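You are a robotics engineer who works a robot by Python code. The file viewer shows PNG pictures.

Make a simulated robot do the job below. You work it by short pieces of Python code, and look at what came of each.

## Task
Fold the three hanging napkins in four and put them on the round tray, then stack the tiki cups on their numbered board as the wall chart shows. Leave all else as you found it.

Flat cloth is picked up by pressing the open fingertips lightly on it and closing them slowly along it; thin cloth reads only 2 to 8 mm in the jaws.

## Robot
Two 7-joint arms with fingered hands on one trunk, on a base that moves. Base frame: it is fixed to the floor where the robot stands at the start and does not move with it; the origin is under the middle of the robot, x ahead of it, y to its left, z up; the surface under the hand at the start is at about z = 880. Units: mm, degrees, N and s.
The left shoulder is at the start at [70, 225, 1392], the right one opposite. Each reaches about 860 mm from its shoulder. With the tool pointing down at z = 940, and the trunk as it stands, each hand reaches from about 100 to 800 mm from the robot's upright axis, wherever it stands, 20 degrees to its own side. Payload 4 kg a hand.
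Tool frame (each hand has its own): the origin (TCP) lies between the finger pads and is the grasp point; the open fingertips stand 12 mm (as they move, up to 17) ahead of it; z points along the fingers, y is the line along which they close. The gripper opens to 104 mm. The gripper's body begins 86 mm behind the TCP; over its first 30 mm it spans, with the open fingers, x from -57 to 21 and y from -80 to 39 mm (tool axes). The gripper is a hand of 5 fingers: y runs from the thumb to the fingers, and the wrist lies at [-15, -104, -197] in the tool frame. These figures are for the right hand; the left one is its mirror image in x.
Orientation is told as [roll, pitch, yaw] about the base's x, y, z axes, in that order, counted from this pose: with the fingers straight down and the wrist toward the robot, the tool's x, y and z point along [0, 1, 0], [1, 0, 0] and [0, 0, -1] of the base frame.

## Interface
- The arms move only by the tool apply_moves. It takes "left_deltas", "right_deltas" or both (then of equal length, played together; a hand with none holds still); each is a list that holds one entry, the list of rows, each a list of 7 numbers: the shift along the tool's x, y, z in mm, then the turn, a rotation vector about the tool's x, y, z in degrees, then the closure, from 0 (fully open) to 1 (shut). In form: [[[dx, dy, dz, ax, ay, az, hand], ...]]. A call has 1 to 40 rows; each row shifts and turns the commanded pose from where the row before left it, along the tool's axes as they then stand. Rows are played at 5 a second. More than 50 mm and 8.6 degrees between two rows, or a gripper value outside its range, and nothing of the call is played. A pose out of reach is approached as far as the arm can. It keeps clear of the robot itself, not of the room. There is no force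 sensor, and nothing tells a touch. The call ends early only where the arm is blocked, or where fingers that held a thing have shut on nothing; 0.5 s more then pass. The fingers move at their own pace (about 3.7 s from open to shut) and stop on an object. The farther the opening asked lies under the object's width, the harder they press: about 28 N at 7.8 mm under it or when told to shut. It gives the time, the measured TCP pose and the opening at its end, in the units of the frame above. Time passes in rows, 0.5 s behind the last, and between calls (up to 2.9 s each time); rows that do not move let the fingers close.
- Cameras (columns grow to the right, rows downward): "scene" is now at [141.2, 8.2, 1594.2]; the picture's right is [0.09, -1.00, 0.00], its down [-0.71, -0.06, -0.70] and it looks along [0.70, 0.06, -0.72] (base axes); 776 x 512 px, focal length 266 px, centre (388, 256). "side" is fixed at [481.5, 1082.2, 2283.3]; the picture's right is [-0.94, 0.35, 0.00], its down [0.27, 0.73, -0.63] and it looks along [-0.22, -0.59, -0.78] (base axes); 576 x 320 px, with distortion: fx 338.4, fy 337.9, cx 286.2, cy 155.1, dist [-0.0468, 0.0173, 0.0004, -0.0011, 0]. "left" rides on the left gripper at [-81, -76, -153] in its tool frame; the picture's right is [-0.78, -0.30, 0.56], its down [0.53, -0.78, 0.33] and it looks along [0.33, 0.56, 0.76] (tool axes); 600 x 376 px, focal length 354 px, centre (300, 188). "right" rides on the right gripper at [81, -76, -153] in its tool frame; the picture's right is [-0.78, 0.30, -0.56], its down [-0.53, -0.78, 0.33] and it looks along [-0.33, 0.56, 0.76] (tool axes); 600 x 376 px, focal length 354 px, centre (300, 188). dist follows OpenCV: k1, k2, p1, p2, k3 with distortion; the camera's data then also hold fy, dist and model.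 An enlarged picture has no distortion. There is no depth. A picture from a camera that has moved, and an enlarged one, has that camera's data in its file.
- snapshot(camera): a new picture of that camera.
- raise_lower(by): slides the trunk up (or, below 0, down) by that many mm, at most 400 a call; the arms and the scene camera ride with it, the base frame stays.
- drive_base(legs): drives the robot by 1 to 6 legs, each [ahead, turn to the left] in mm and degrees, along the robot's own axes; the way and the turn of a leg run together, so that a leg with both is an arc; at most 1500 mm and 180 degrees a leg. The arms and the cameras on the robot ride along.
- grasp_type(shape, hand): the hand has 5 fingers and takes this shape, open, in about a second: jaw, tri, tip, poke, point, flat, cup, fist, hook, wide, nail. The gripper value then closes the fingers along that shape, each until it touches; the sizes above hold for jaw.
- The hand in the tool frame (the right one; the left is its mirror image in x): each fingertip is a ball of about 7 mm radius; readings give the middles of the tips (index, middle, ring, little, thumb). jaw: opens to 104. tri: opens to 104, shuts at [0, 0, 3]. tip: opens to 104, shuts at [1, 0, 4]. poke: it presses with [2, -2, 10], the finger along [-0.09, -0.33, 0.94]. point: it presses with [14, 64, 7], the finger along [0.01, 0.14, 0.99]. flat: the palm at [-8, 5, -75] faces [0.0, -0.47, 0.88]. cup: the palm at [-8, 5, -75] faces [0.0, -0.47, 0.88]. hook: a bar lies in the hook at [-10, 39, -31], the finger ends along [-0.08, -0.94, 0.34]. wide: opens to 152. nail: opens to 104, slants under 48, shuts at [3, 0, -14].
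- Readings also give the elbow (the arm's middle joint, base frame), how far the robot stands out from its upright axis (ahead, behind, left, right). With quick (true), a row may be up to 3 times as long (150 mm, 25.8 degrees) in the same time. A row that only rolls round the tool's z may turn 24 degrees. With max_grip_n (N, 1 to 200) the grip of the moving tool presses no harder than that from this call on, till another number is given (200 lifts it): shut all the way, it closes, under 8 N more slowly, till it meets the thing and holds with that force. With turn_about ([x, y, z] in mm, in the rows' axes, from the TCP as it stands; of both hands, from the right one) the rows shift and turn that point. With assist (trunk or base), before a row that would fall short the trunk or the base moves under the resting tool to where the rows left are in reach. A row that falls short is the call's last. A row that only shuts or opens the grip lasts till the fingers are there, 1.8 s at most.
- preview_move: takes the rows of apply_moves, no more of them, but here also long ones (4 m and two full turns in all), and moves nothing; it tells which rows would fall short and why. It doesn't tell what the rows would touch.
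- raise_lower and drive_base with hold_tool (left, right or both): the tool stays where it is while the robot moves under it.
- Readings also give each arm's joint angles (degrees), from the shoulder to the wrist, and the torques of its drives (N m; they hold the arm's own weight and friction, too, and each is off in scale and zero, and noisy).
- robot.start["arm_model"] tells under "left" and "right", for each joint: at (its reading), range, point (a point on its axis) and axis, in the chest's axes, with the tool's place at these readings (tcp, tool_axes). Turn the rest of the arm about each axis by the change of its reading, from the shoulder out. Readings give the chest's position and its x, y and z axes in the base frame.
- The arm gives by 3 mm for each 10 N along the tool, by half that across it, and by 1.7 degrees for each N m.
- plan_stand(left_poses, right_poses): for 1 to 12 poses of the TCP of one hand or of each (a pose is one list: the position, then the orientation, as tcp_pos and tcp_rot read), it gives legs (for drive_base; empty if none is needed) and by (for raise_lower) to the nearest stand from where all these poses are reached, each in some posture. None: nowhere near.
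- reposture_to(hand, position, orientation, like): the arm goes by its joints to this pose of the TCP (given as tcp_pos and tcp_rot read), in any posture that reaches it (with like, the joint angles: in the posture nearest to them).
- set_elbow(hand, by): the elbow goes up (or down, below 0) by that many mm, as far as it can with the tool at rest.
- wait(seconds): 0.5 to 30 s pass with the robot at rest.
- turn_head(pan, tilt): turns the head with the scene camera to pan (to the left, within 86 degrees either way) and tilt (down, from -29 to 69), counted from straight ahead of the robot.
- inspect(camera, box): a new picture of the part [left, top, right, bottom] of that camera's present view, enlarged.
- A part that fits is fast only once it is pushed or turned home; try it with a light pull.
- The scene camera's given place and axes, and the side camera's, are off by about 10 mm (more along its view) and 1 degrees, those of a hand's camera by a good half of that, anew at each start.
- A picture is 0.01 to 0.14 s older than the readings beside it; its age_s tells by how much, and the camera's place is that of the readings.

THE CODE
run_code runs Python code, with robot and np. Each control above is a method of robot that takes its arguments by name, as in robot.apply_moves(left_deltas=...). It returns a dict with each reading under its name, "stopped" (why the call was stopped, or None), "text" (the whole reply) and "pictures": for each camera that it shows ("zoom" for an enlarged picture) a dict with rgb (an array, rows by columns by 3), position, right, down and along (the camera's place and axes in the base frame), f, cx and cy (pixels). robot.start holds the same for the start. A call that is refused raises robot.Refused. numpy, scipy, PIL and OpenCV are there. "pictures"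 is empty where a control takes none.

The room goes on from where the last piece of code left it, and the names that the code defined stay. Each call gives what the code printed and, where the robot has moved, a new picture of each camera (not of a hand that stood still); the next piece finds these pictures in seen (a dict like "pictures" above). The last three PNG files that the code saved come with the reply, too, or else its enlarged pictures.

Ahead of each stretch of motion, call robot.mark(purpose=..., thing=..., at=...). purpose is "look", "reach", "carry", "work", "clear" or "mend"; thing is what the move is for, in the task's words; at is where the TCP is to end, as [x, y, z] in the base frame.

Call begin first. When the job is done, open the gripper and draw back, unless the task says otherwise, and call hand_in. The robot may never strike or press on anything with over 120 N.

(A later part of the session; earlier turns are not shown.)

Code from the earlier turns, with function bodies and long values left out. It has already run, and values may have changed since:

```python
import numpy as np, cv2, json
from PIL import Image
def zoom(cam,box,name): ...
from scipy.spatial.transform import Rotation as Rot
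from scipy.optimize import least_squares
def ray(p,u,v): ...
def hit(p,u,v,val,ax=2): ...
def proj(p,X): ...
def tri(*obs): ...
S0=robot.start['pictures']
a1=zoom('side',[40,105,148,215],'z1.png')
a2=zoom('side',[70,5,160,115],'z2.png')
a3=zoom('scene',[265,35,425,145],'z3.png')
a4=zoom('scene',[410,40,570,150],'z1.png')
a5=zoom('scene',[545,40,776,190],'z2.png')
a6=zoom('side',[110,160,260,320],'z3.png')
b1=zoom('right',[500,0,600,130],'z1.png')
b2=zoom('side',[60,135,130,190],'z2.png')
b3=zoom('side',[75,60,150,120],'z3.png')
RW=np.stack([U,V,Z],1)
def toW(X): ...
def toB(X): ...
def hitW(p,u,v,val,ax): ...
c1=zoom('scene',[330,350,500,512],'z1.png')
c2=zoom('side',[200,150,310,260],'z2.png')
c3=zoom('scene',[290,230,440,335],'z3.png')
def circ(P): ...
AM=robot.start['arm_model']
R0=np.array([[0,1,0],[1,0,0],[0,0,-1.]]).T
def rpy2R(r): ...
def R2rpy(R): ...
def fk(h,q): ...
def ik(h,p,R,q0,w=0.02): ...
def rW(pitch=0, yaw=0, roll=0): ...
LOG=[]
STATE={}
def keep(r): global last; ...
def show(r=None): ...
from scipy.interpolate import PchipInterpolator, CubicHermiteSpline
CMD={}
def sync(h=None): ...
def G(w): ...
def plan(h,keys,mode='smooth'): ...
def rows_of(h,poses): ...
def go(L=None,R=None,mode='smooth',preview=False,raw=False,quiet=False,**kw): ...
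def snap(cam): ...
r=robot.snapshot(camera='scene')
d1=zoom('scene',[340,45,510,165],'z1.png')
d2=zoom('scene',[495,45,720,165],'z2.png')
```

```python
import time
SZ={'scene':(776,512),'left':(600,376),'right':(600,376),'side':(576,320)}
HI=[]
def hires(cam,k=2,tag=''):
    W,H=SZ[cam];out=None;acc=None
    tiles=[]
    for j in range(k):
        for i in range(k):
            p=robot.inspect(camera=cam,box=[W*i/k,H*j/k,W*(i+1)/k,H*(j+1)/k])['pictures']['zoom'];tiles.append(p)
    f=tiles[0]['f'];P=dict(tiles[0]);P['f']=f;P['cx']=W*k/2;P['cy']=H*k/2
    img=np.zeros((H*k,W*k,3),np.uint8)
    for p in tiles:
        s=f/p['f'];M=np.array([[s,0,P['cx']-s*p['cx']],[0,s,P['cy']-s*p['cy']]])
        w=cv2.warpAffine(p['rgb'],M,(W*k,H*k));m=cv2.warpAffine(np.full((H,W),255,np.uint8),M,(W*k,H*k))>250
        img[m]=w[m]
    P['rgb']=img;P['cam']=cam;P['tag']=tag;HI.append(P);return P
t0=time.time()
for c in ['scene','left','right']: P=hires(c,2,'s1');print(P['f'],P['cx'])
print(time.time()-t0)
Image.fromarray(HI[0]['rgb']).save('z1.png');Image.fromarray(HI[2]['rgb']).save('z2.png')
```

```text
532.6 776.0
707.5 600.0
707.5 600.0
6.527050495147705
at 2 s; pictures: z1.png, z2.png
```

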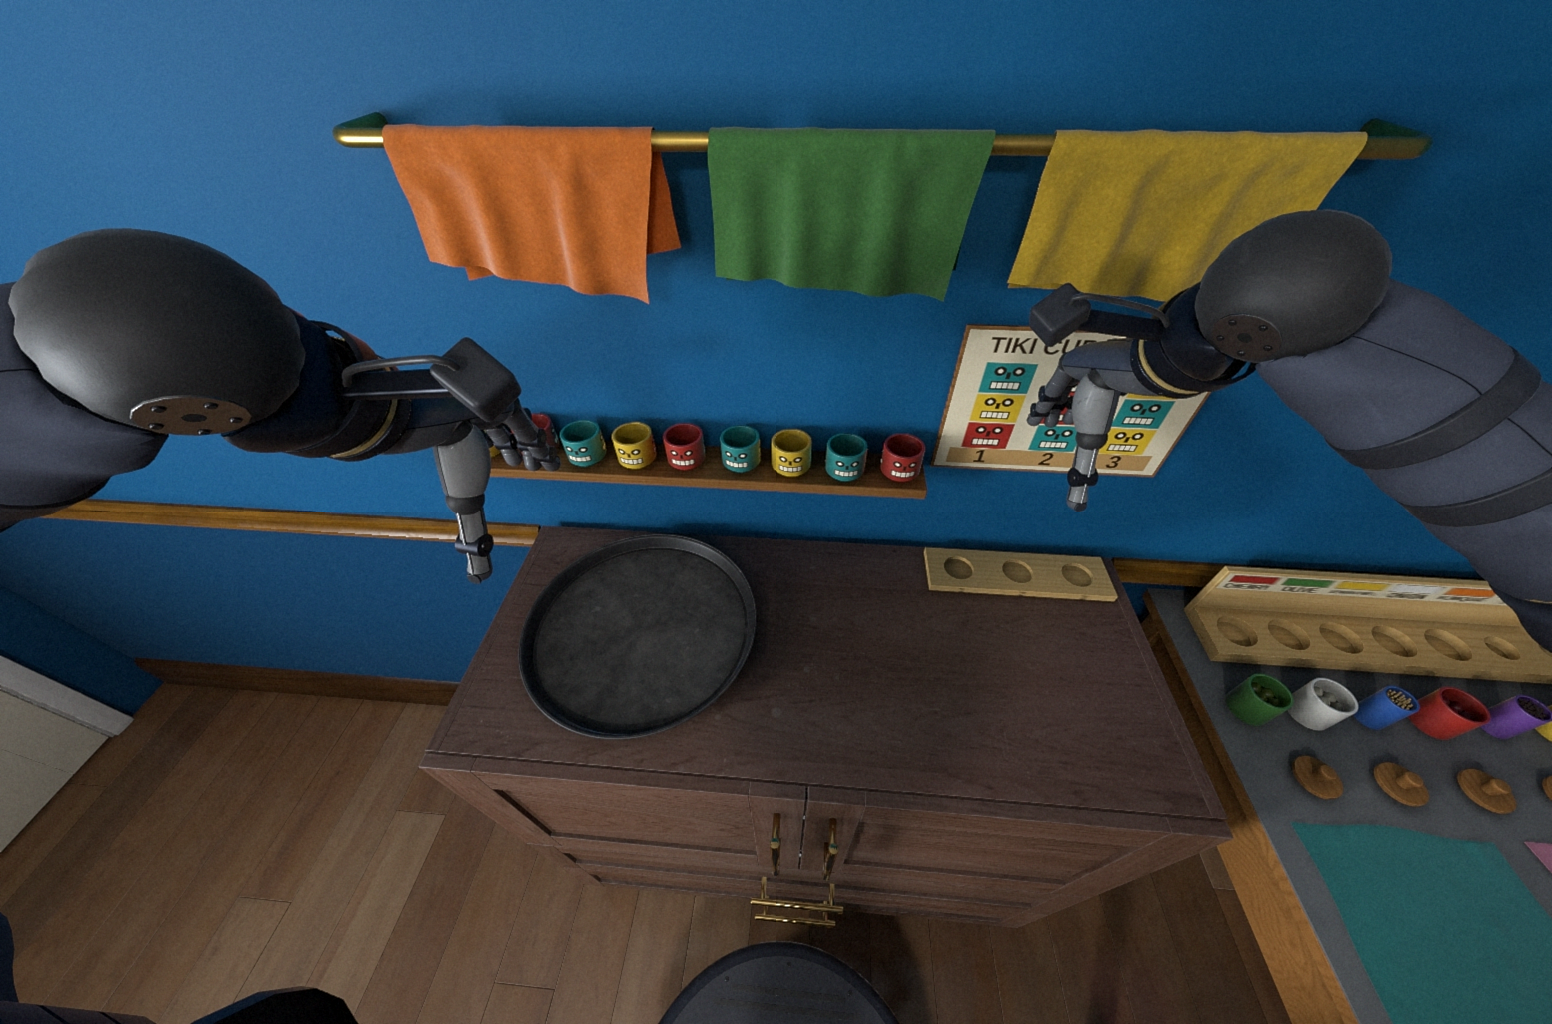

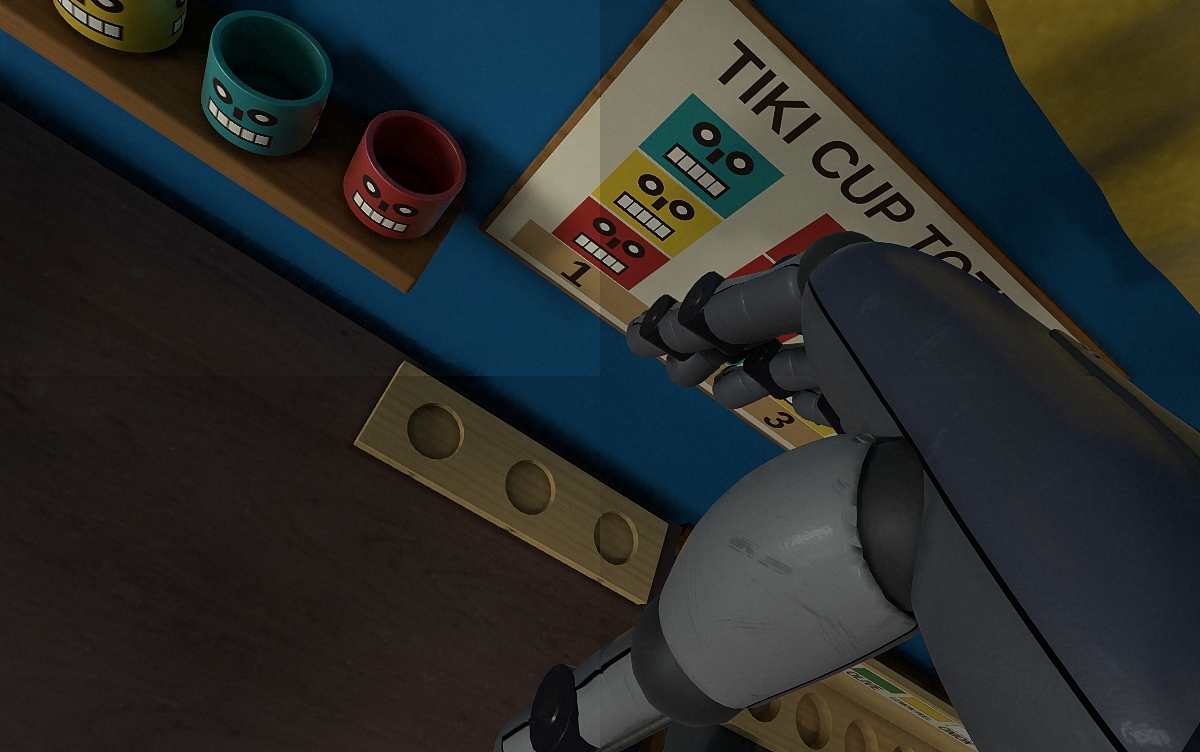

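```python
robot.mark(purpose='reach',thing='green napkin',at=toB([690,-108,1440]).tolist())
t0=time.time()
r=go(L=[(10,[690,112,1440],rW(-35,0,-12),G(60))],R=[(10,[690,-108,1440],rW(-35,0,12),G(60))])
print(time.time()-t0, r['chest axes'])
for c in ['scene','left','right']: P=hires(c,2,'s2')
```

```text
left err [-9.   1.1  4.3] [ 0.1 -0.2 -0.2]
right err [-8.9  1.4  4.8] [-0.2 -0.4  0.2]
t 4.2 stopped None
left W [ 681.   113.1 1444.3] rpyW [-11.9 -35.2  -0.3] w 59.8 q [ 92.  42. -63. 118.  40. -79.  71.] tips [[-5.9, 37.4, 4.1], [11.0, 36.6, 3.6], [-0.2, -38.0, 2.9]]
right W [ 681.1 -106.6 1444.8] rpyW [ 11.8 -35.4   0.3] w 55.9 q [  81.   38.  -49.  119. -144.   84. -118.] tips [[4.7, 38.0, 3.9], [-11.1, 35.5, 3.7], [0.0, -30.6, 3.4]]
chest W [  90.9    7.7 1391.7] hdg 0.019999999999999574
3.3990163803100586 [[0.9861, -0.1664, -0.0005], [0.1664, 0.9861, 0.0001], [0.0005, -0.0001, 1.0]]
at 4 s; pictures: scene, right, left, side, 049_zoom.png, 050_zoom.png, 051_zoom.png
```

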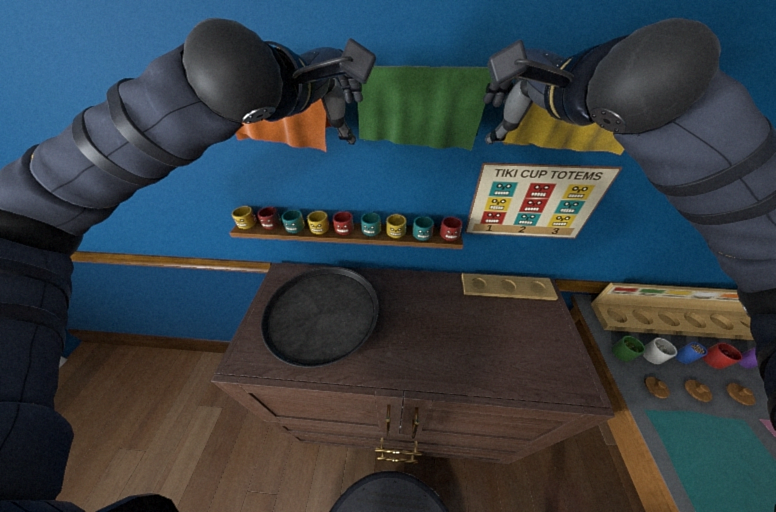

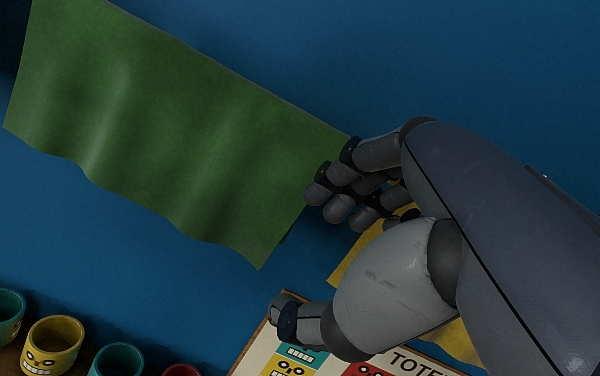

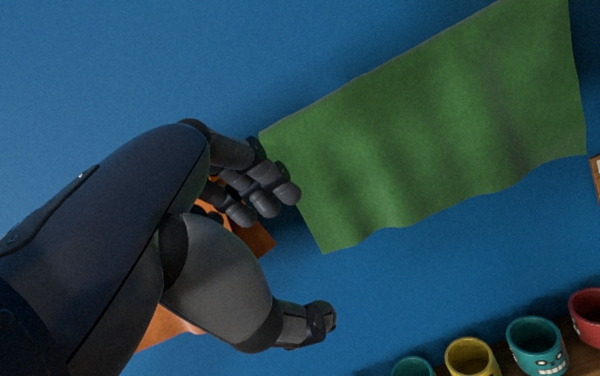

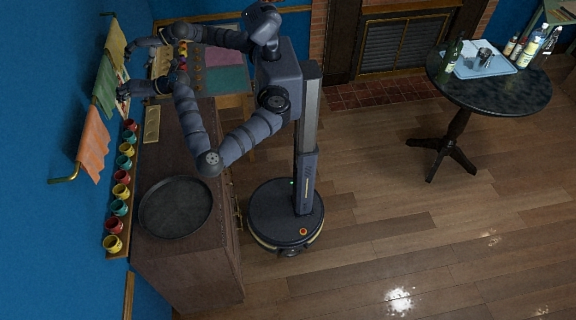

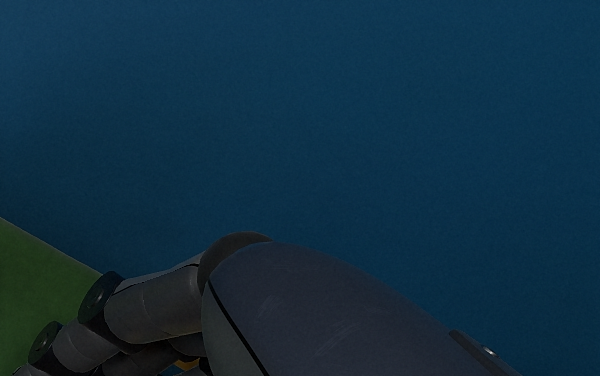

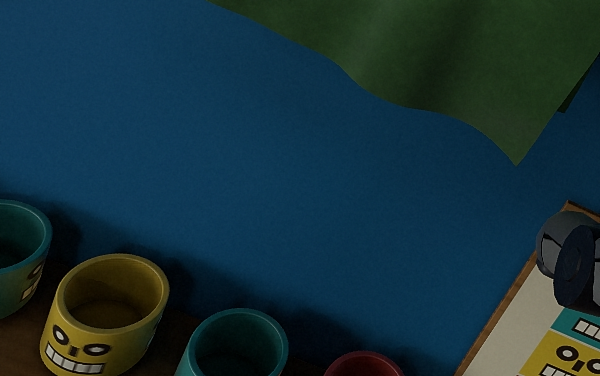

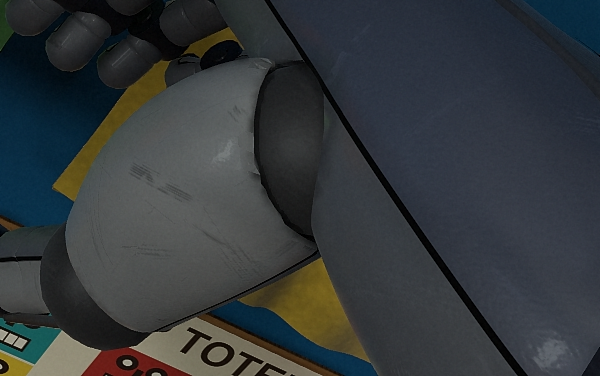

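```python
sync()
def ortho(p,O,A,B,w,h,res=0.5):
    # O origin (W), A right axis, B down axis
    a,b=np.meshgrid(np.arange(int(w/res))*res,np.arange(int(h/res))*res)
    X=toB(np.array(O)+a[...,None]*np.array(A)+b[...,None]*np.array(B)).reshape(-1,3)
    uv=proj(p,X).reshape(a.shape+(2,)).astype(np.float32)-0.5
    zc=((X-p['position'])@p['along']).reshape(a.shape);uv[zc<20]=-10
    return cv2.remap(p['rgb'],uv[...,0],uv[...,1],cv2.INTER_LINEAR)
for k,p in S0.items(): p['cam']=k;p['tag']='s0'
sideH=hires('side',3,'s2')
IM=[S0['scene'],S0['left'],S0['right']]+HI
print([(p['cam'],p['tag']) for p in IM])
PL={'chart':([866,-130,1290],[0,-1,0],[0,0,-1],340,290),'cups':([800,520,1130],[0,-1,0],[0,0,-1],700,130),'board':([870,-150,892],[0,-1,0],[-1,0,0],380,150)}
for n,(nm,pl) in enumerate(PL.items()):
    o=[ortho(p,*pl,res=1 if nm!='cups' else 1) for p in IM]
    if nm=='cups': m=np.vstack(o)
    else: m=np.vstack([np.hstack(o[i:i+3]) for i in (0,3,6)]+[np.hstack([o[9]]*3)])
    Image.fromarray(m).save(f'z{n+1}.png')
```

```text
[('scene', 's0'), ('left', 's0'), ('right', 's0'), ('scene', 's1'), ('left', 's1'), ('right', 's1'), ('scene', 's2'), ('left', 's2'), ('right', 's2'), ('side', 's2')]
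at 4 s; pictures: z1.png, z2.png, z3.png
```

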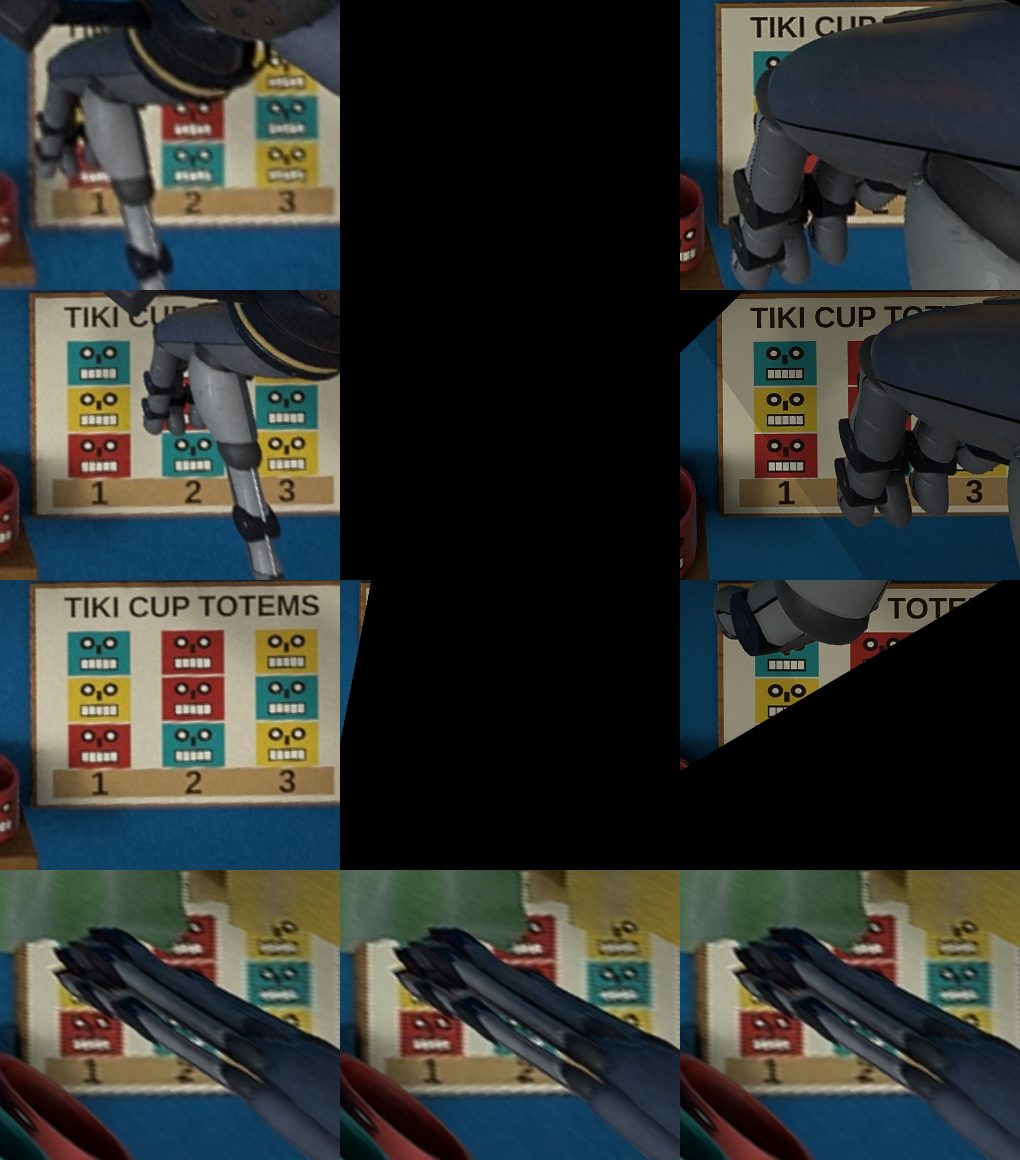

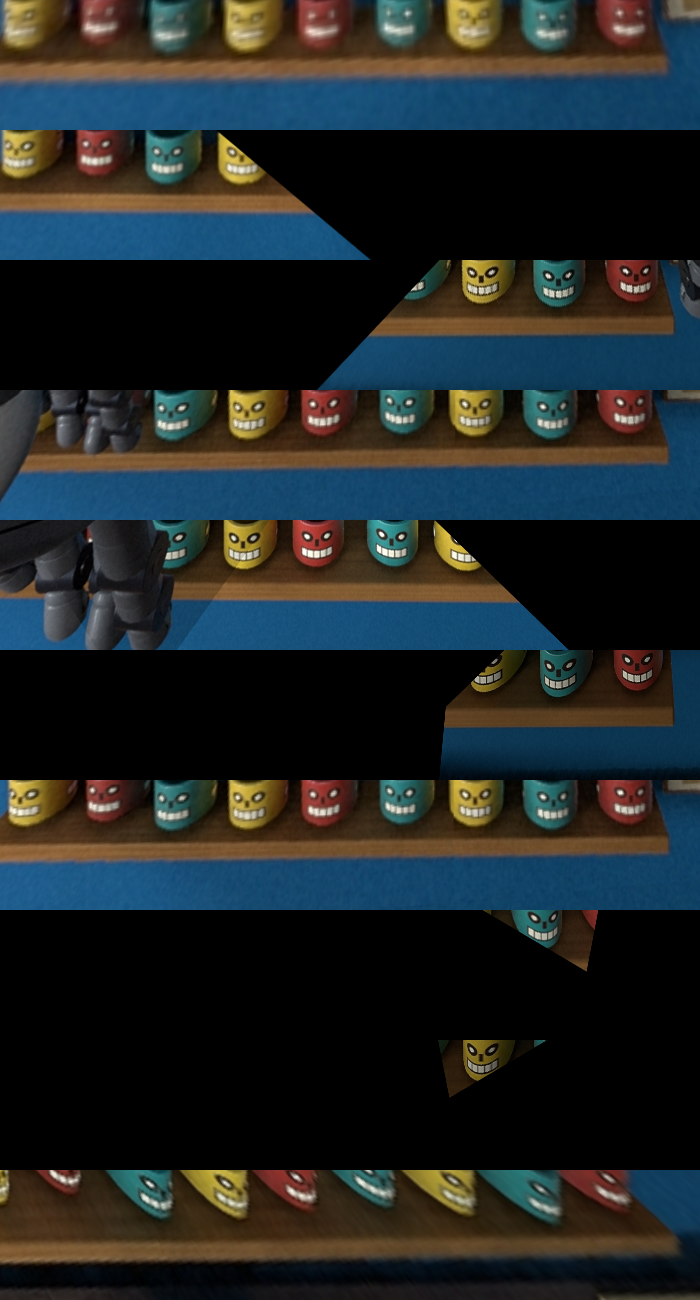

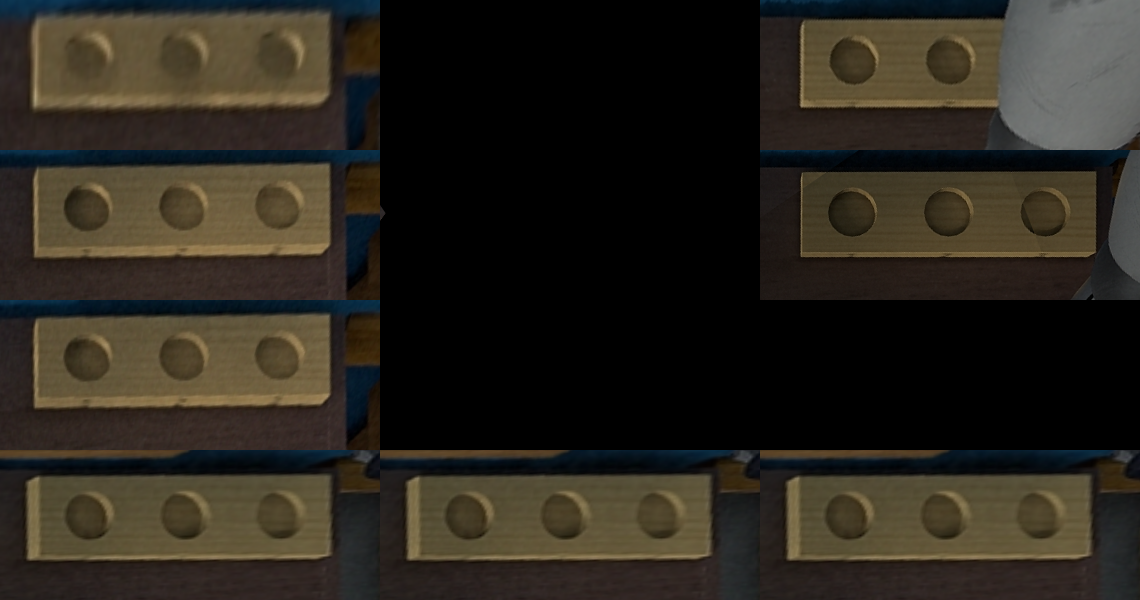

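```python
OBS={}  # name -> list of (picture,u,v)
def gray(x): 
    g=cv2.cvtColor(x,cv2.COLOR_RGB2GRAY).astype(np.float32);return cv2.GaussianBlur(g,(0,0),1.5)
def match(name,Xw,A,B,ref,ims,half=12,sr=13,res=0.5,thr=0.8):
    A=np.array(A,float);B=np.array(B,float);Xw=np.array(Xw,float)
    T=gray(ortho(ref,Xw-half*A-half*B,A,B,2*half+res,2*half+res,res));out=[]
    for p in ims:
        o=ortho(p,Xw-(half+sr)*(A+B),A,B,2*(half+sr)+res,2*(half+sr)+res,res)
        if (o.sum(2)==0).mean()>0.3: continue
        c=cv2.matchTemplate(gray(o),T,cv2.TM_CCOEFF_NORMED);_,s,_,(x,y)=cv2.minMaxLoc(c)
        if s<thr or x in(0,c.shape[1]-1) or y in (0,c.shape[0]-1): continue
        dx=0.5*(c[y,x-1]-c[y,x+1])/(c[y,x-1]-2*c[y,x]+c[y,x+1]);dy=0.5*(c[y-1,x]-c[y+1,x])/(c[y-1,x]-2*c[y,x]+c[y+1,x])
        X=Xw+((x+dx)*res-sr)*A+((y+dy)*res-sr)*B
        out.append((p,*proj(p,toB(X))))
    OBS[name]=out;return [o[0]['cam'][:2]+o[0]['tag'][1] for o in out]
ref=IM[6];ims=IM[1:]
for nm,(x,y) in dict(T=(74,27),K=(100,27),CU=(145,27),TO=(225,27),MS=(300,27),e11=(99,64),m11=(99,82),e12=(99,112),e13=(99,158),n1=(98,203),n2=(193,203),n3=(288,203),e21=(193,64),e33=(287,158),e32=(287,110),cTL=(40,12),cBL=(40,216)).items():
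    print(nm,match('ch_'+nm,[866,-130-x,1290-y],[0,-1,0],[0,0,-1],ref,ims,half=15))
for i,(x,y) in enumerate([(25,20),(101,18),(172,23),(247,22),(321,21),(402,19),(473,20),(546,20),(626,18)]):
    print(i,match('cup%d'%i,[800,520-x,1130-y],[0,-1,0],[0,0,-1],ref,IM[1:9],half=13,thr=0.7))
for i,(x,y) in enumerate([(88,58),(184,57),(280,56)]):
    print(i,match('rec%d'%i,[870-y,-150-x,892],[0,-1,0],[-1,0,0],ref,ims,half=30,thr=0.75))
Image.fromarray(IM[7]['rgb']).save('z1.png');Image.fromarray(IM[8]['rgb']).save('z2.png');Image.fromarray(IM[6]['rgb'][:600,300:1300]).save('z3.png')
```

```text
T ['ri0', 'sc1', 'ri1', 'sc2']
K ['ri0', 'sc1', 'ri1', 'sc2']
CU ['ri1', 'sc2']
TO ['sc2', 'ri2']
MS ['sc2']
e11 ['sc1', 'ri1', 'sc2']
m11 ['sc1', 'ri1', 'sc2', 'ri2']
e12 ['sc1', 'ri1', 'sc2']
e13 ['sc1', 'ri1', 'sc2', 'si2']
n1 ['sc1', 'ri1', 'sc2', 'si2']
n2 ['sc1', 'sc2']
n3 ['sc1', 'ri1', 'sc2']
e21 ['sc2']
e33 ['sc1', 'sc2']
e32 ['sc1', 'sc2', 'si2']
cTL ['ri0', 'sc1', 'sc2']
cBL ['ri0', 'sc1', 'ri1', 'sc2']
0 ['le0', 'sc2']
1 ['le0', 'sc2']
2 ['le0', 'sc1', 'sc2']
3 ['sc1', 'le1', 'sc2']
4 ['sc1', 'le1', 'sc2']
5 ['sc1', 'le1', 'sc2']
6 ['ri0', 'sc1', 'sc2', 'ri2']
7 ['ri0', 'sc1', 'ri1', 'sc2', 'le2']
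8 ['ri0', 'sc1', 'ri1', 'sc2']
0 ['ri0', 'sc1', 'ri1', 'sc2', 'si2']
1 ['ri0', 'sc1', 'ri1', 'sc2', 'si2']
2 ['sc1', 'ri1', 'sc2', 'si2']
at 4 s; pictures: z1.png, z2.png, z3.png
```

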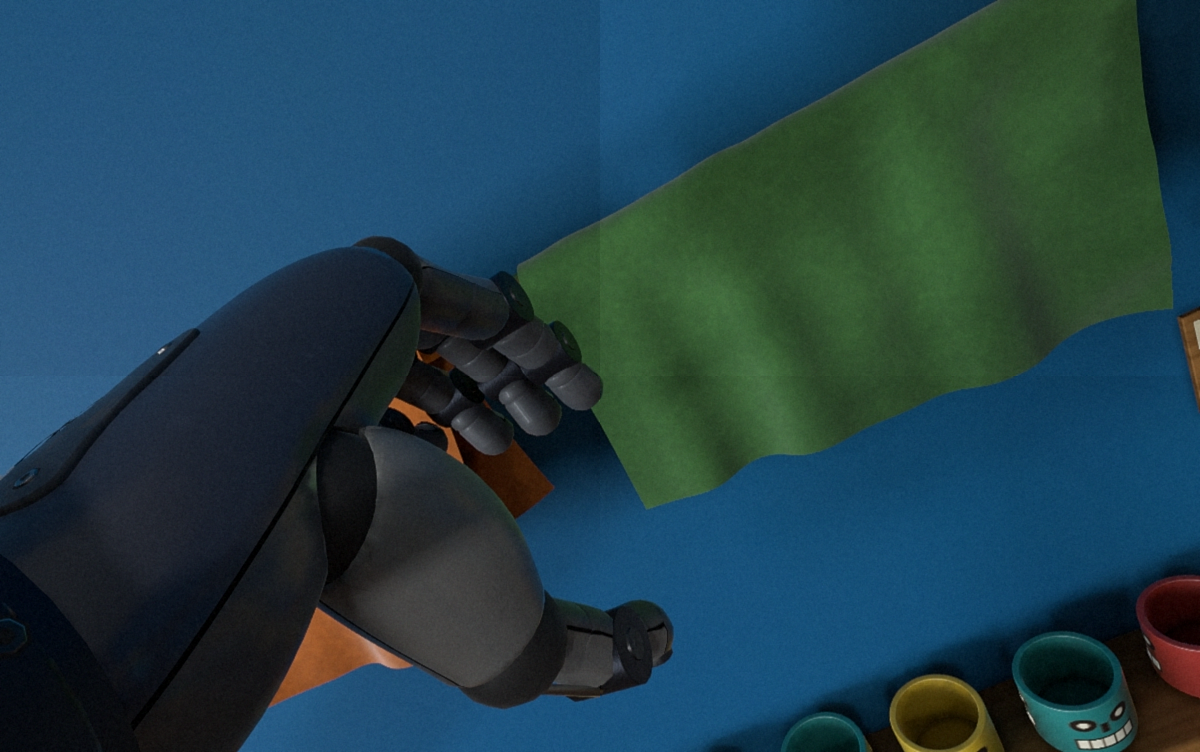

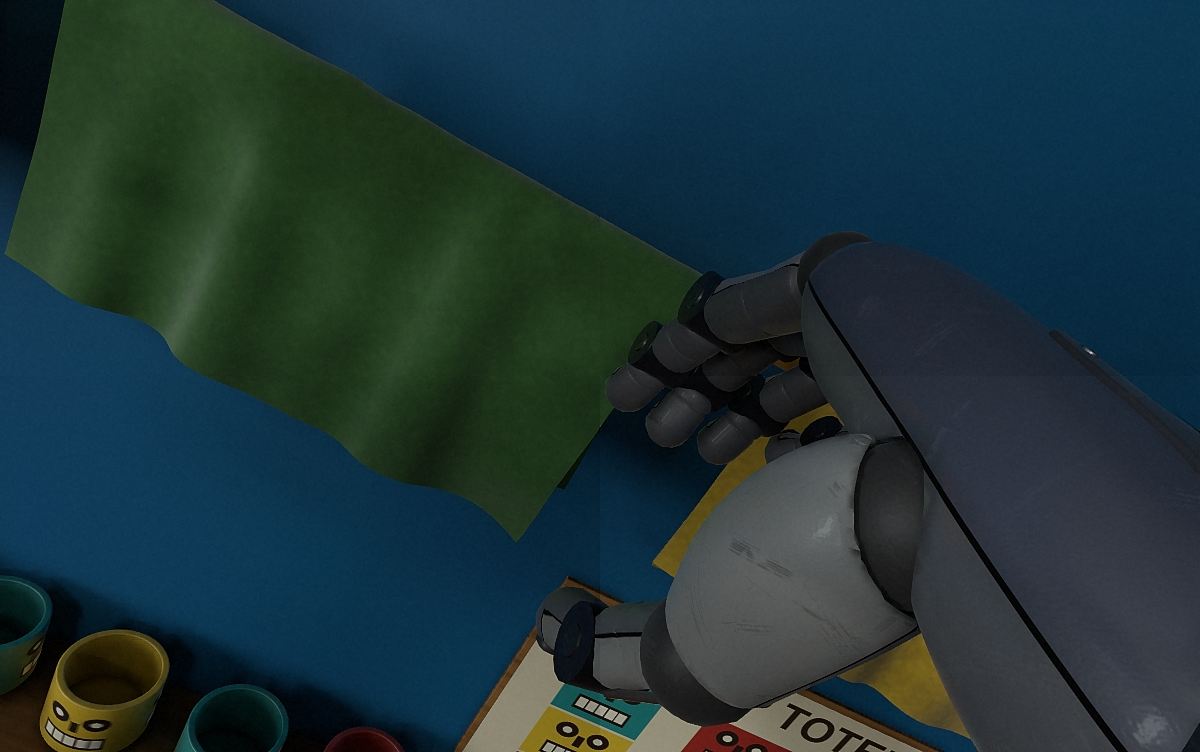

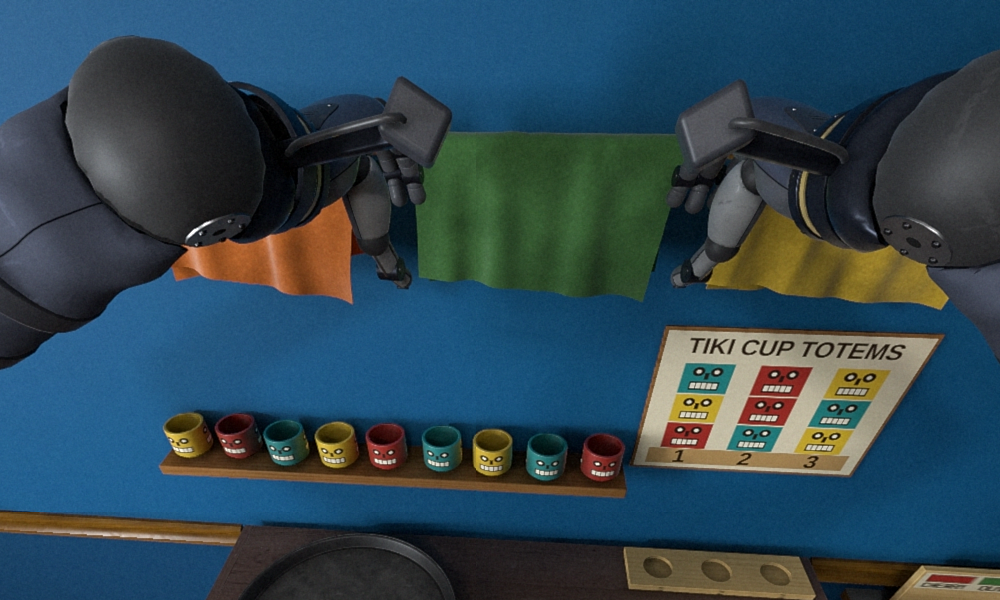

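```python
for p,c in [(a1,'side'),(a2,'side'),(b2,'side'),(b3,'side'),(a6,'side'),(c2,'side'),(a3,'scene'),(a4,'scene'),(a5,'scene'),(d1,'scene'),(d2,'scene'),(c1,'scene'),(c3,'scene'),(b1,'right')]: p['cam']=c;p['tag']='zz'
sc2,le2,ri2=IM[6],IM[7],IM[8]
OBS['gBL']=[(le2,647,508),(ri2,6,253),(sc2,719,278),(d1,102,397),(a4,60,386)]
OBS['gBR']=[(le2,1173,308),(ri2,516,542),(sc2,943,301),(d1,587,450),(a4,543,470)]
OBS['gbBR']=[(ri2,565,489),(d1,613,384),(a4,580,403)]
OBS['obBR']=[(le2,555,488),(a3,670,347),(d1,28,336)]
OBS['oBR']=[(a3,588,460),(a1,338,104),(sc2,653,304)]
OBS['oBL']=[(a1,297,231),(a3,176,346),(b2,296,289)]
OBS['yBL']=[(ri2,653,563),(b1,430,94),(a5,38,321),(d2,31,382)]
OBS['ybBL']=[(b1,400,119),(a5,36,330),(d2,30,390)]
OBS['chTL']=[(le2,1177,317),(ri2,569,576),(sc2,966,326),(b1,178,148)]
OBS['tabFL']=[(S0['left'],334,292),(IM[3],421,767),(a6,367,172)]
def tipB(h,i): s=STATE[h];return s['p']+s['R']@s['tips'][i]
KN=[]  # known points: (picture,u,v,X,sigma mm)
for i,q in enumerate([(580,388),(538,414),(490,432)]): KN.append((le2,*q,tipB('left',i),1.0))
for i,q in enumerate([(629,389),(668,425),(719,442)]): KN.append((ri2,*q,tipB('right',i),1.0))
for h,i,q in [('left',0,(717,197)),('left',1,(699,199)),('right',0,(977,199)),('right',1,(994,205))]: KN.append((sc2,*q,tipB(h,i),2.0))
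CAMS=['scene','left','right','side'];CAL={c:np.zeros(6) for c in CAMS}
def fix(p,x=None):
    x=CAL[p['cam']] if x is None else x
    M=np.stack([p['right'],p['down'],p['along']],1);q=dict(p)
    q['position']=np.array(p['position'])+M@x[:3]
    M2=M@Rot.from_rotvec(np.radians(x[3:])).as_matrix()
    q['right'],q['down'],q['along']=M2.T;q['fixed']=True;return q
def BA(verbose=True):
    names=[n for n,o in OBS.items() if len(o)>=2 and max(np.linalg.norm(a[0]['position']-b[0]['position']) for a in o for b in o)>60]
    X0=np.array([tri(*[(fix(p),u,v) for p,u,v in OBS[n]])[0] for n in names])
    pri={'scene':[10,10,15,1,1,1],'side':[10,10,15,1,1,1],'left':[5,5,7,.6,.6,.6],'right':[5,5,7,.6,.6,.6]}
    def res1(q,u,v,X,s):
        z=(X-q['position'])@q['along'];e=(proj(q,X)-[u,v])*z/q['f']
        return e/np.hypot(s,0.7*z/q['f'])
    def f(x):
        cal={c:x[6*i:6*i+6] for i,c in enumerate(CAMS)};X=x[24:].reshape(-1,3);out=[];cache={}
        def F(p):
            if id(p) not in cache: cache[id(p)]=fix(p,cal[p['cam']])
            return cache[id(p)]
        for n,Xi in zip(names,X):
            for p,u,v in OBS[n]: out.append(res1(F(p),u,v,Xi,0.6))
        for p,u,v,Xk,s in KN: out.append(res1(F(p),u,v,Xk,s))
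        return np.concatenate(out+[cal[c]/pri[c] for c in CAMS])
    s=least_squares(f,np.r_[np.concatenate([CAL[c] for c in CAMS]),X0.ravel()],loss='soft_l1',x_scale='jac',max_nfev=30)
    C=np.linalg.inv(s.jac.T@s.jac);sd=np.sqrt(np.diag(C))
    for i,c in enumerate(CAMS): CAL[c]=s.x[6*i:6*i+6];print(c,np.round(CAL[c],2).tolist(),'+-',sd[6*i:6*i+6].round(2).tolist())
    print('rms',np.sqrt((s.fun**2).mean()),'max',abs(s.fun).max())
    PT={n:toW(X) for n,X in zip(names,s.x[24:].reshape(-1,3))}
    if verbose:
        for i,n in enumerate(names): print(n,PT[n],sd[24+3*i:27+3*i],tri(*[(fix(p),u,v) for p,u,v in OBS[n]])[1])
    return PT
PT=BA()
for p,u,v,X,s in KN: print(p['cam'],proj(fix(p),X)-[u,v])
```

```text
scene [-0.41, 1.82, -2.61, 0.01, -0.06, 0.4] +- [1.84, 1.92, 1.3, 0.2, 0.17, 0.11]
left [0.68, 0.82, -10.92, -0.03, 0.16, -0.56] +- [1.24, 1.41, 1.54, 0.31, 0.25, 0.15]
right [-1.33, 1.56, -0.56, 0.34, -0.58, 0.03] +- [1.17, 0.97, 1.43, 0.2, 0.23, 0.09]
side [2.8, -16.32, -3.61, -0.16, 0.03, -0.9] +- [8.54, 7.37, 9.78, 0.24, 0.28, 0.42]
rms 0.43501726223731857 max 3.422444044106737
ch_T [ 870.3 -207.6 1257.8] [6.9 3.5 4.2] [0.3, 0.3, 0.1, 0.0]
ch_K [ 870.3 -234.  1257.5] [7.7 4.4 4.7] [0.3, 0.3, 0.1, 0.1]
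ch_CU [ 873.  -281.  1255.8] [39.4 27.9 23.6] [0.0, 0.0]
ch_TO [ 870.1 -361.  1256.6] [6.1 5.7 4.8] [0.0, 0.0]
ch_e11 [ 868.9 -232.2 1221.1] [10.3  5.9  7.2] [0.2, 0.0, 0.2]
ch_m11 [ 869.3 -232.2 1202.6] [5.4 3.1 4.5] [0.1, 0.1, 0.2, 0.1]
ch_e12 [ 869.2 -232.  1172.3] [6.8 3.9 5.7] [0.2, 0.0, 0.2]
ch_e13 [ 872.7 -233.  1122.9] [3.4 2.2 3.4] [0.2, 0.5, 0.2, 0.4]
ch_n1 [ 871.8 -231.3 1077.8] [3.2 2.1 3.6] [0.3, 0.5, 0.3, 0.2]
ch_n3 [ 870.6 -424.2 1077.3] [4.7 5.4 5.6] [0.2, 0.1, 0.2]
ch_e32 [ 877.7 -428.7 1167.3] [4.2 4.3 3.9] [0.3, 0.4, 0.6]
ch_cTL [ 872.2 -173.8 1272.3] [11.9  5.8  6.2] [0.3, 0.3, 0.1]
ch_cBL [ 870.2 -172.  1067.6] [4.2 2.1 4.8] [3.9, 1.1, 1.2, 1.6]
cup0 [ 811.5  506.1 1102.4] [11.9  6.8  8.8] [0.0, 0.0]
cup1 [ 814.8  430.9 1101.1] [10.   4.8  7.7] [0.1, 0.1]
cup2 [ 803.4  351.6 1104.9] [7.4 3.3 6.2] [0.1, 0.1, 0.2]
cup3 [ 805.7  277.3 1103. ] [9.1 2.8 8.4] [0.2, 0.3, 0.2]
cup4 [ 807.9  202.9 1101.6] [6.9 1.7 6.8] [0.2, 0.1, 0.2]
cup5 [ 808.4  120.6 1102.6] [5.8 1.4 5.9] [0.2, 0.0, 0.2]
cup6 [ 803.3   47.9 1105.1] [3.7 1.1 4. ] [0.3, 0.2, 0.1, 0.0]
cup7 [ 800.2  -26.1 1106.8] [2.5 1.1 3. ] [0.3, 0.4, 0.4, 0.2, 0.2]
cup8 [ 804.8 -107.4 1104.4] [2.9 1.3 3.5] [0.3, 0.4, 0.1, 0.1]
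rec0 [ 803.4 -234.5  896.1] [2.7 2.2 4.4] [0.3, 0.4, 0.9, 0.2, 1.6]
rec1 [ 803.3 -329.5  896.4] [2.7 2.9 4.7] [0.3, 0.4, 0.4, 0.0, 0.6]
rec2 [ 804.3 -424.8  895.6] [2.8 3.8 5.3] [0.2, 0.2, 0.2, 0.2]
gBL [ 791.1  125.7 1365.6] [3.  0.8 1.7] [0.3, 0.5, 0.9, 0.4, 0.2]
gBR [ 787.9 -109.5 1348. ] [3.3 1.5 2.1] [0.5, 0.3, 0.9, 0.4, 0.5]
gbBR [ 807.7 -119.7 1372. ] [5.4 2.2 2.7] [0.3, 0.5, 0.3]
obBR [ 810.6  163.8 1385.9] [5.7 1.  2.5] [0.1, 0.2, 0.3]
oBR [ 790.6  201.9 1334. ] [4.  1.2 2. ] [0.3, 0.2, 0.1]
oBL [ 788.5  431.8 1373.6] [4.6 2.4 2.1] [0.8, 0.4, 0.7]
yBL [ 791.9 -169.9 1366.6] [3.7 2.1 2. ] [0.1, 0.5, 0.9, 0.5]
ybBL [ 809.3 -177.  1354.6] [5.4 2.9 2.4] [0.4, 0.4, 0.7]
chTL [ 874.1 -164.3 1281.5] [4.1 2.  2.8] [0.3, 0.3, 0.8, 0.3]
tabFL [438.  492.7 881. ] [3.2 3.9 5.9] [1.1, 1.9, 1.5]
left [-0.3 -2.2]
left [0.1 1.2]
left [2.9 2.4]
right [0.7 2.2]
right [0.  0.3]
right [-3.1 -2.1]
scene [ 0.3 -1.9]
scene [-1.1 -0.8]
scene [-1.2 -0.5]
scene [ 0.4 -0.5]
at 4 s; pictures: none, as the robot has not moved
```

```python
RS=[(d1,40,90,0),(d1,40,131,0),(d1,730,97,0),(d1,730,139,0),(a3,700,105,0),(a3,700,146,0),(d2,60,125,0),(d2,60,161,0),
    (b2,167,175,0),(b2,200,185,0),(b3,175,215,0),(b3,203,220,0)]
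CS=[(le2,560,241),(le2,680,174),(le2,800,107),(le2,950,22),(ri2,260,24),(ri2,420,117),(ri2,600,216),(ri2,690,268),(d1,200,82),(d1,600,85)]
def linedist(p,u,v,c,dirv):
    o,d=ray(fix(p),u,v);o=toW(o);d=toW(d);n=np.cross(d,dirv);n/=np.linalg.norm(n);return (o-c)@n
def f(x):
    c=np.array([x[0],0,x[1]]);dv=np.array([x[4],1,0])
    return [(abs(linedist(p,u,v,c,dv))-x[2])*(0.4 if p['cam']=='side' else 1) for p,u,v,_ in RS]+[abs(linedist(p,u,v,c,dv))-x[3] for p,u,v in CS]+[x[4]*300]
s=least_squares(f,[799,1479,8,10,0]);print(s.x.round(3).tolist(),s.fun)
for p,q in [(le2,(517,266)),(d1,(87,100)),(d1,(694,110))]: print(hitW(fix(p),*q,797,0))
e1=zoom('side',[78,85,128,135],'z1.png');e1['cam']='side'
```

```text
[802.467, 1480.162, 7.28, 10.841, -0.002] [-0.4  0.  -0.3 -0.3 -0.4  0.6  0.8 -0.6 -0.2  0.6  0.8  0.  -0.3  0.1  0.4  1.1  0.4 -0.6  0.2 -0.3 -0.7 -0.3 -0.6]
[ 797.   120.7 1491.3]
[ 797.   122.6 1484.9]
[ 797.  -123.4 1483.9]
at 4 s; pictures: z1.png
```

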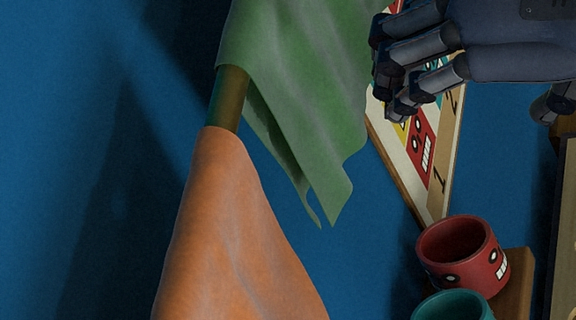

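```python
RAIL=np.array([801,0,1480.])
def railpose(v,pitch,back=0,side=0,rail=None):
    a=np.radians(-pitch);z=np.array([np.sin(a),0,-np.cos(a)]);y=np.array([np.cos(a),0,np.sin(a)])
    return (RAIL if rail is None else rail)+[0,v,0]-back*z+side*y
robot.mark(purpose='reach',thing='green napkin',at=toB(railpose(-98,-50,35)).tolist())
Lk=[(4,[730,105,1510],rW(-27,0,-12),G(42)),(8,railpose(98,-20,35),rW(-20,0,-12),G(42))]
Rk=[(4,[722,-102,1495],rW(-43,0,12),G(42)),(8,railpose(-98,-50,35),rW(-50,0,12),G(42))]
r=go(L=Lk,R=Rk)
s3=[hires(c,2,'s3') for c in ['scene','left','right']]
Image.fromarray(s3[1]['rgb']).save('z1.png');Image.fromarray(s3[2]['rgb']).save('z2.png')
print(STATE['left']['tips'],STATE['right']['tips'])
```

```text
left err [-1.3  0.1 -0.3] [ 0.  -0.1  0.2]
right err [-0.1 -0.7 -1. ] [-0.1  0.  -0.2]
t 6.3 stopped None
left W [ 787.8   98.1 1512.6] rpyW [-12.  -20.1   0.2] w 41.6 q [103.  23. -61.  73.  56. -79.  48.] tips [[-6.1, 27.8, 4.3], [11.2, 28.5, 3.6], [0.7, -29.1, 2.4]]
right W [ 774.1  -98.7 1501.5] rpyW [ 11.9 -50.   -0.1] w 42.6 q [  82.   32.  -51.  102. -158.   66. -123.] tips [[6.3, 28.1, 4.1], [-11.1, 28.2, 3.7], [-0.4, -28.8, 3.3]]
chest W [  90.7    7.8 1392.7] hdg 0.019999999999999574
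[[ -6.1  27.8   4.3]
 [ 11.2  28.5   3.6]
 [ 27.1  29.    0.1]
 [ 43.   31.  -12.2]
 [  0.7 -29.1   2.4]] [[  6.3  28.1   4.1]
 [-11.1  28.2   3.7]
 [-27.2  29.1   0.1]
 [-42.8  31.2 -12.3]
 [ -0.4 -28.8   3.3]]
at 6 s; pictures: scene, right, left, side, z1.png, z2.png
```

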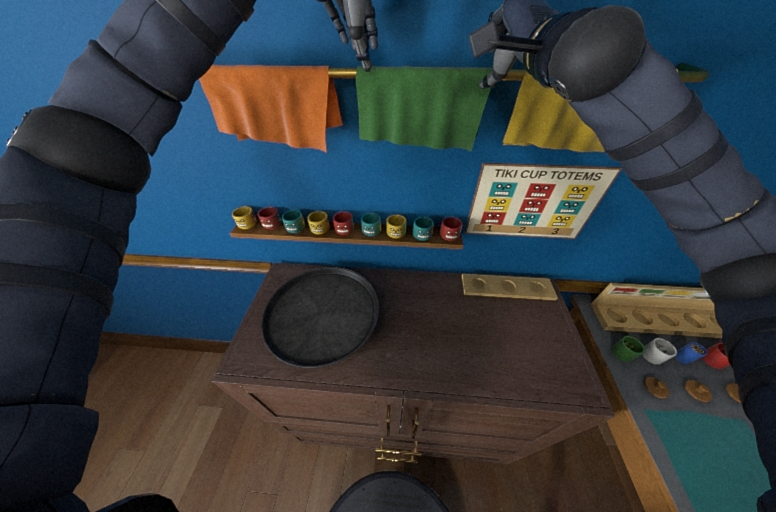

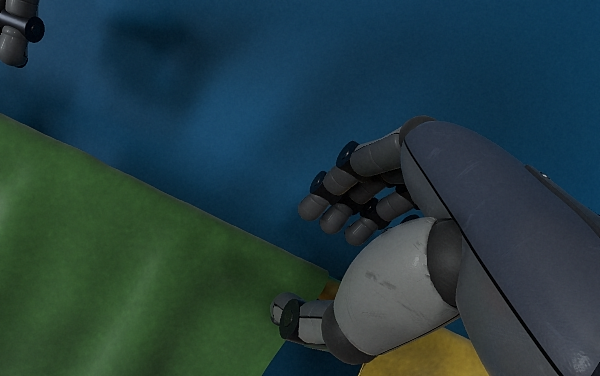

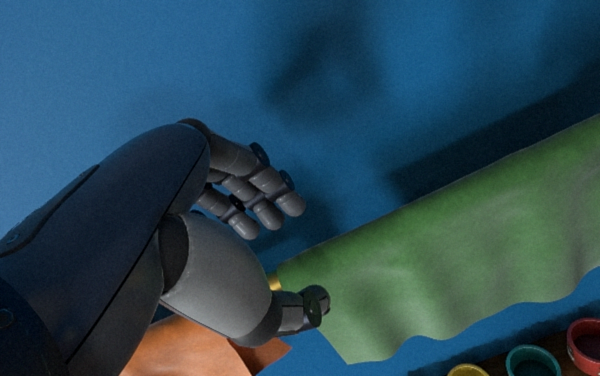

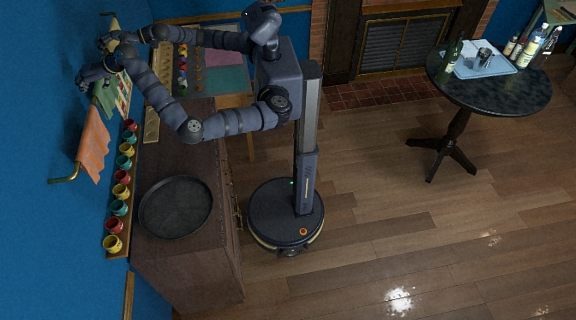

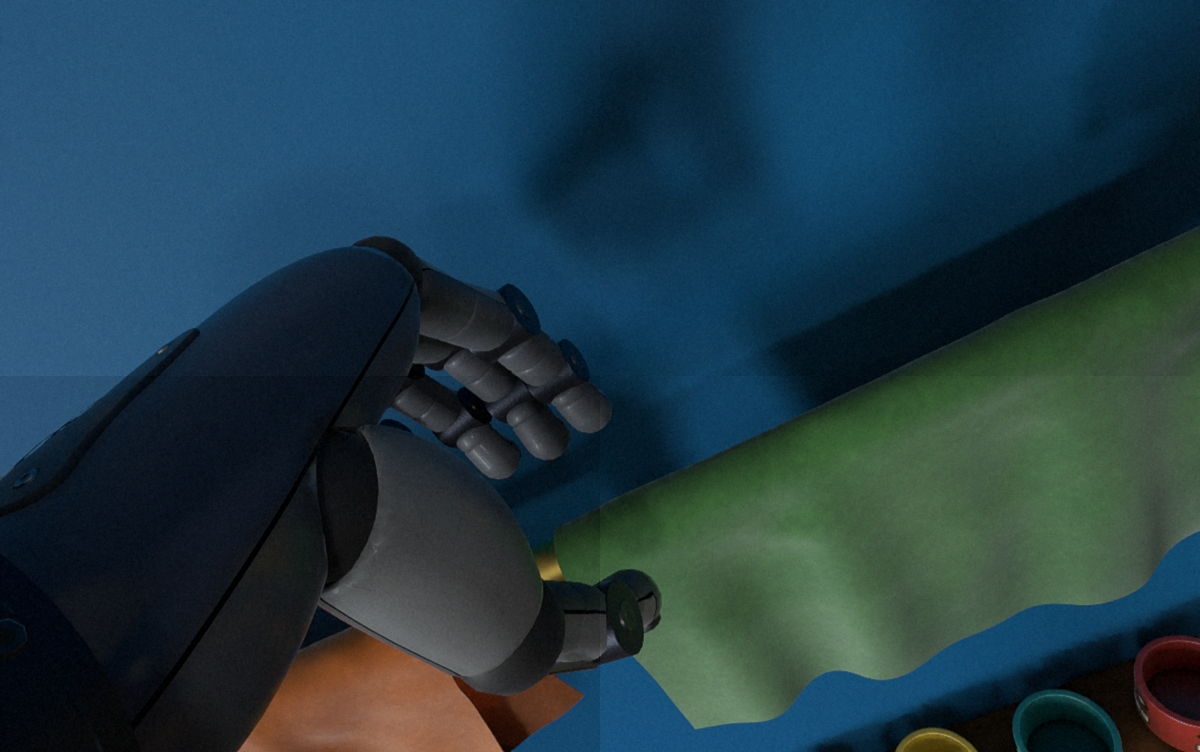

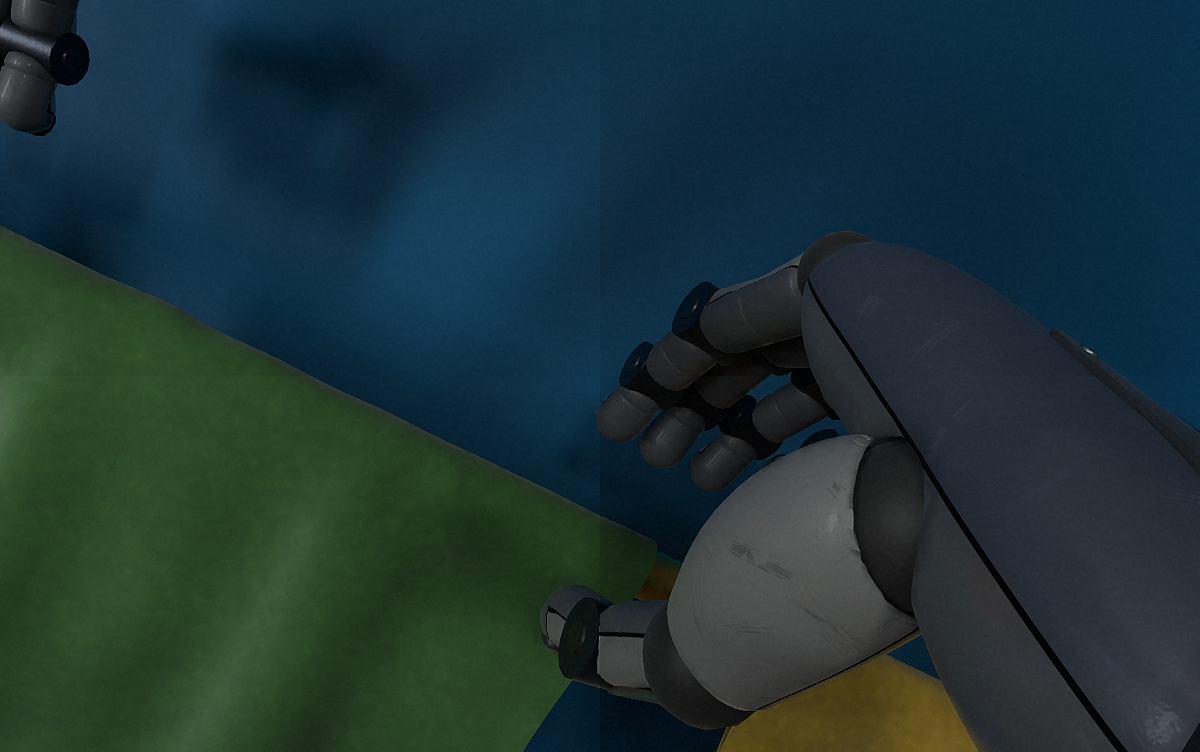

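```python
sc3,le3,ri3=s3
OBS['gBL'].append((le3,695,729));OBS['obBR'].append((le3,584,695))
for i,q in enumerate([(590,412),(548,439),(500,459)]): KN.append((le3,*q,tipB('left',i),1.0))
for i,q in enumerate([(618,420),(660,447),(710,471)]): KN.append((ri3,*q,tipB('right',i),1.0))
KN.append((ri3,22,107,tipB('left',0),1.5))
PT=BA(False);print(PT['gBL'],PT['gBR'],PT['obBR'])
CS2=CS+[(le3,570,520),(le3,700,462),(le3,850,391),(le3,1000,319),(le3,1180,237),(ri3,20,235),(ri3,200,322),(ri3,400,417),(ri3,640,533)]
zl=zoom('left',[240,240,340,310],'z1.png');zr=zoom('right',[280,250,380,320],'z2.png');zl['cam']='left';zr['cam']='right'
def f(x):
    c=np.array([x[0],0,x[1]]);dv=np.array([x[4],1,0])
    return [(abs(linedist(p,u,v,c,dv))-x[2])*(0.3 if p['cam']=='side' else 1) for p,u,v,_ in RS]+[abs(linedist(p,u,v,c,dv))-x[3] for p,u,v in CS2]+[x[4]*300]
s=least_squares(f,[799,1479,8,10,0]);print(s.x.round(3).tolist(),s.fun)
```

```text
scene [-0.48, 1.8, -2.94, 0.01, -0.08, 0.39] +- [1.85, 1.81, 1.24, 0.18, 0.17, 0.11]
left [0.55, 0.29, -10.36, -0.11, 0.12, -0.58] +- [1.09, 1.21, 1.33, 0.28, 0.23, 0.13]
right [-1.18, 1.14, -0.06, 0.33, -0.61, 0.02] +- [1.04, 0.85, 0.89, 0.18, 0.22, 0.09]
side [3.16, -16.01, -5.16, -0.17, 0.02, -0.92] +- [8.59, 7.38, 9.68, 0.24, 0.28, 0.42]
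rms 0.44276696315849073 max 3.437144524319693
[ 792.6  126.5 1365.1] [ 789.3 -109.6 1347.5] [ 813.4  165.  1384.9]
[800.611, 1480.69, 7.237, 10.712, -0.001] [-0.4  0.1 -0.3 -0.3 -0.5  0.8  0.8 -0.6  0.2  0.1  1.1 -0.5 -0.3  0.1  0.4  1.2  0.5 -0.4  0.3 -0.2 -0.6 -0.3  0.2 -0.5 -0.3  0.2 -0.3 -0.3 -0.3  0.2  0.2
 -0.2]
at 6 s; pictures: z1.png, z2.png
```

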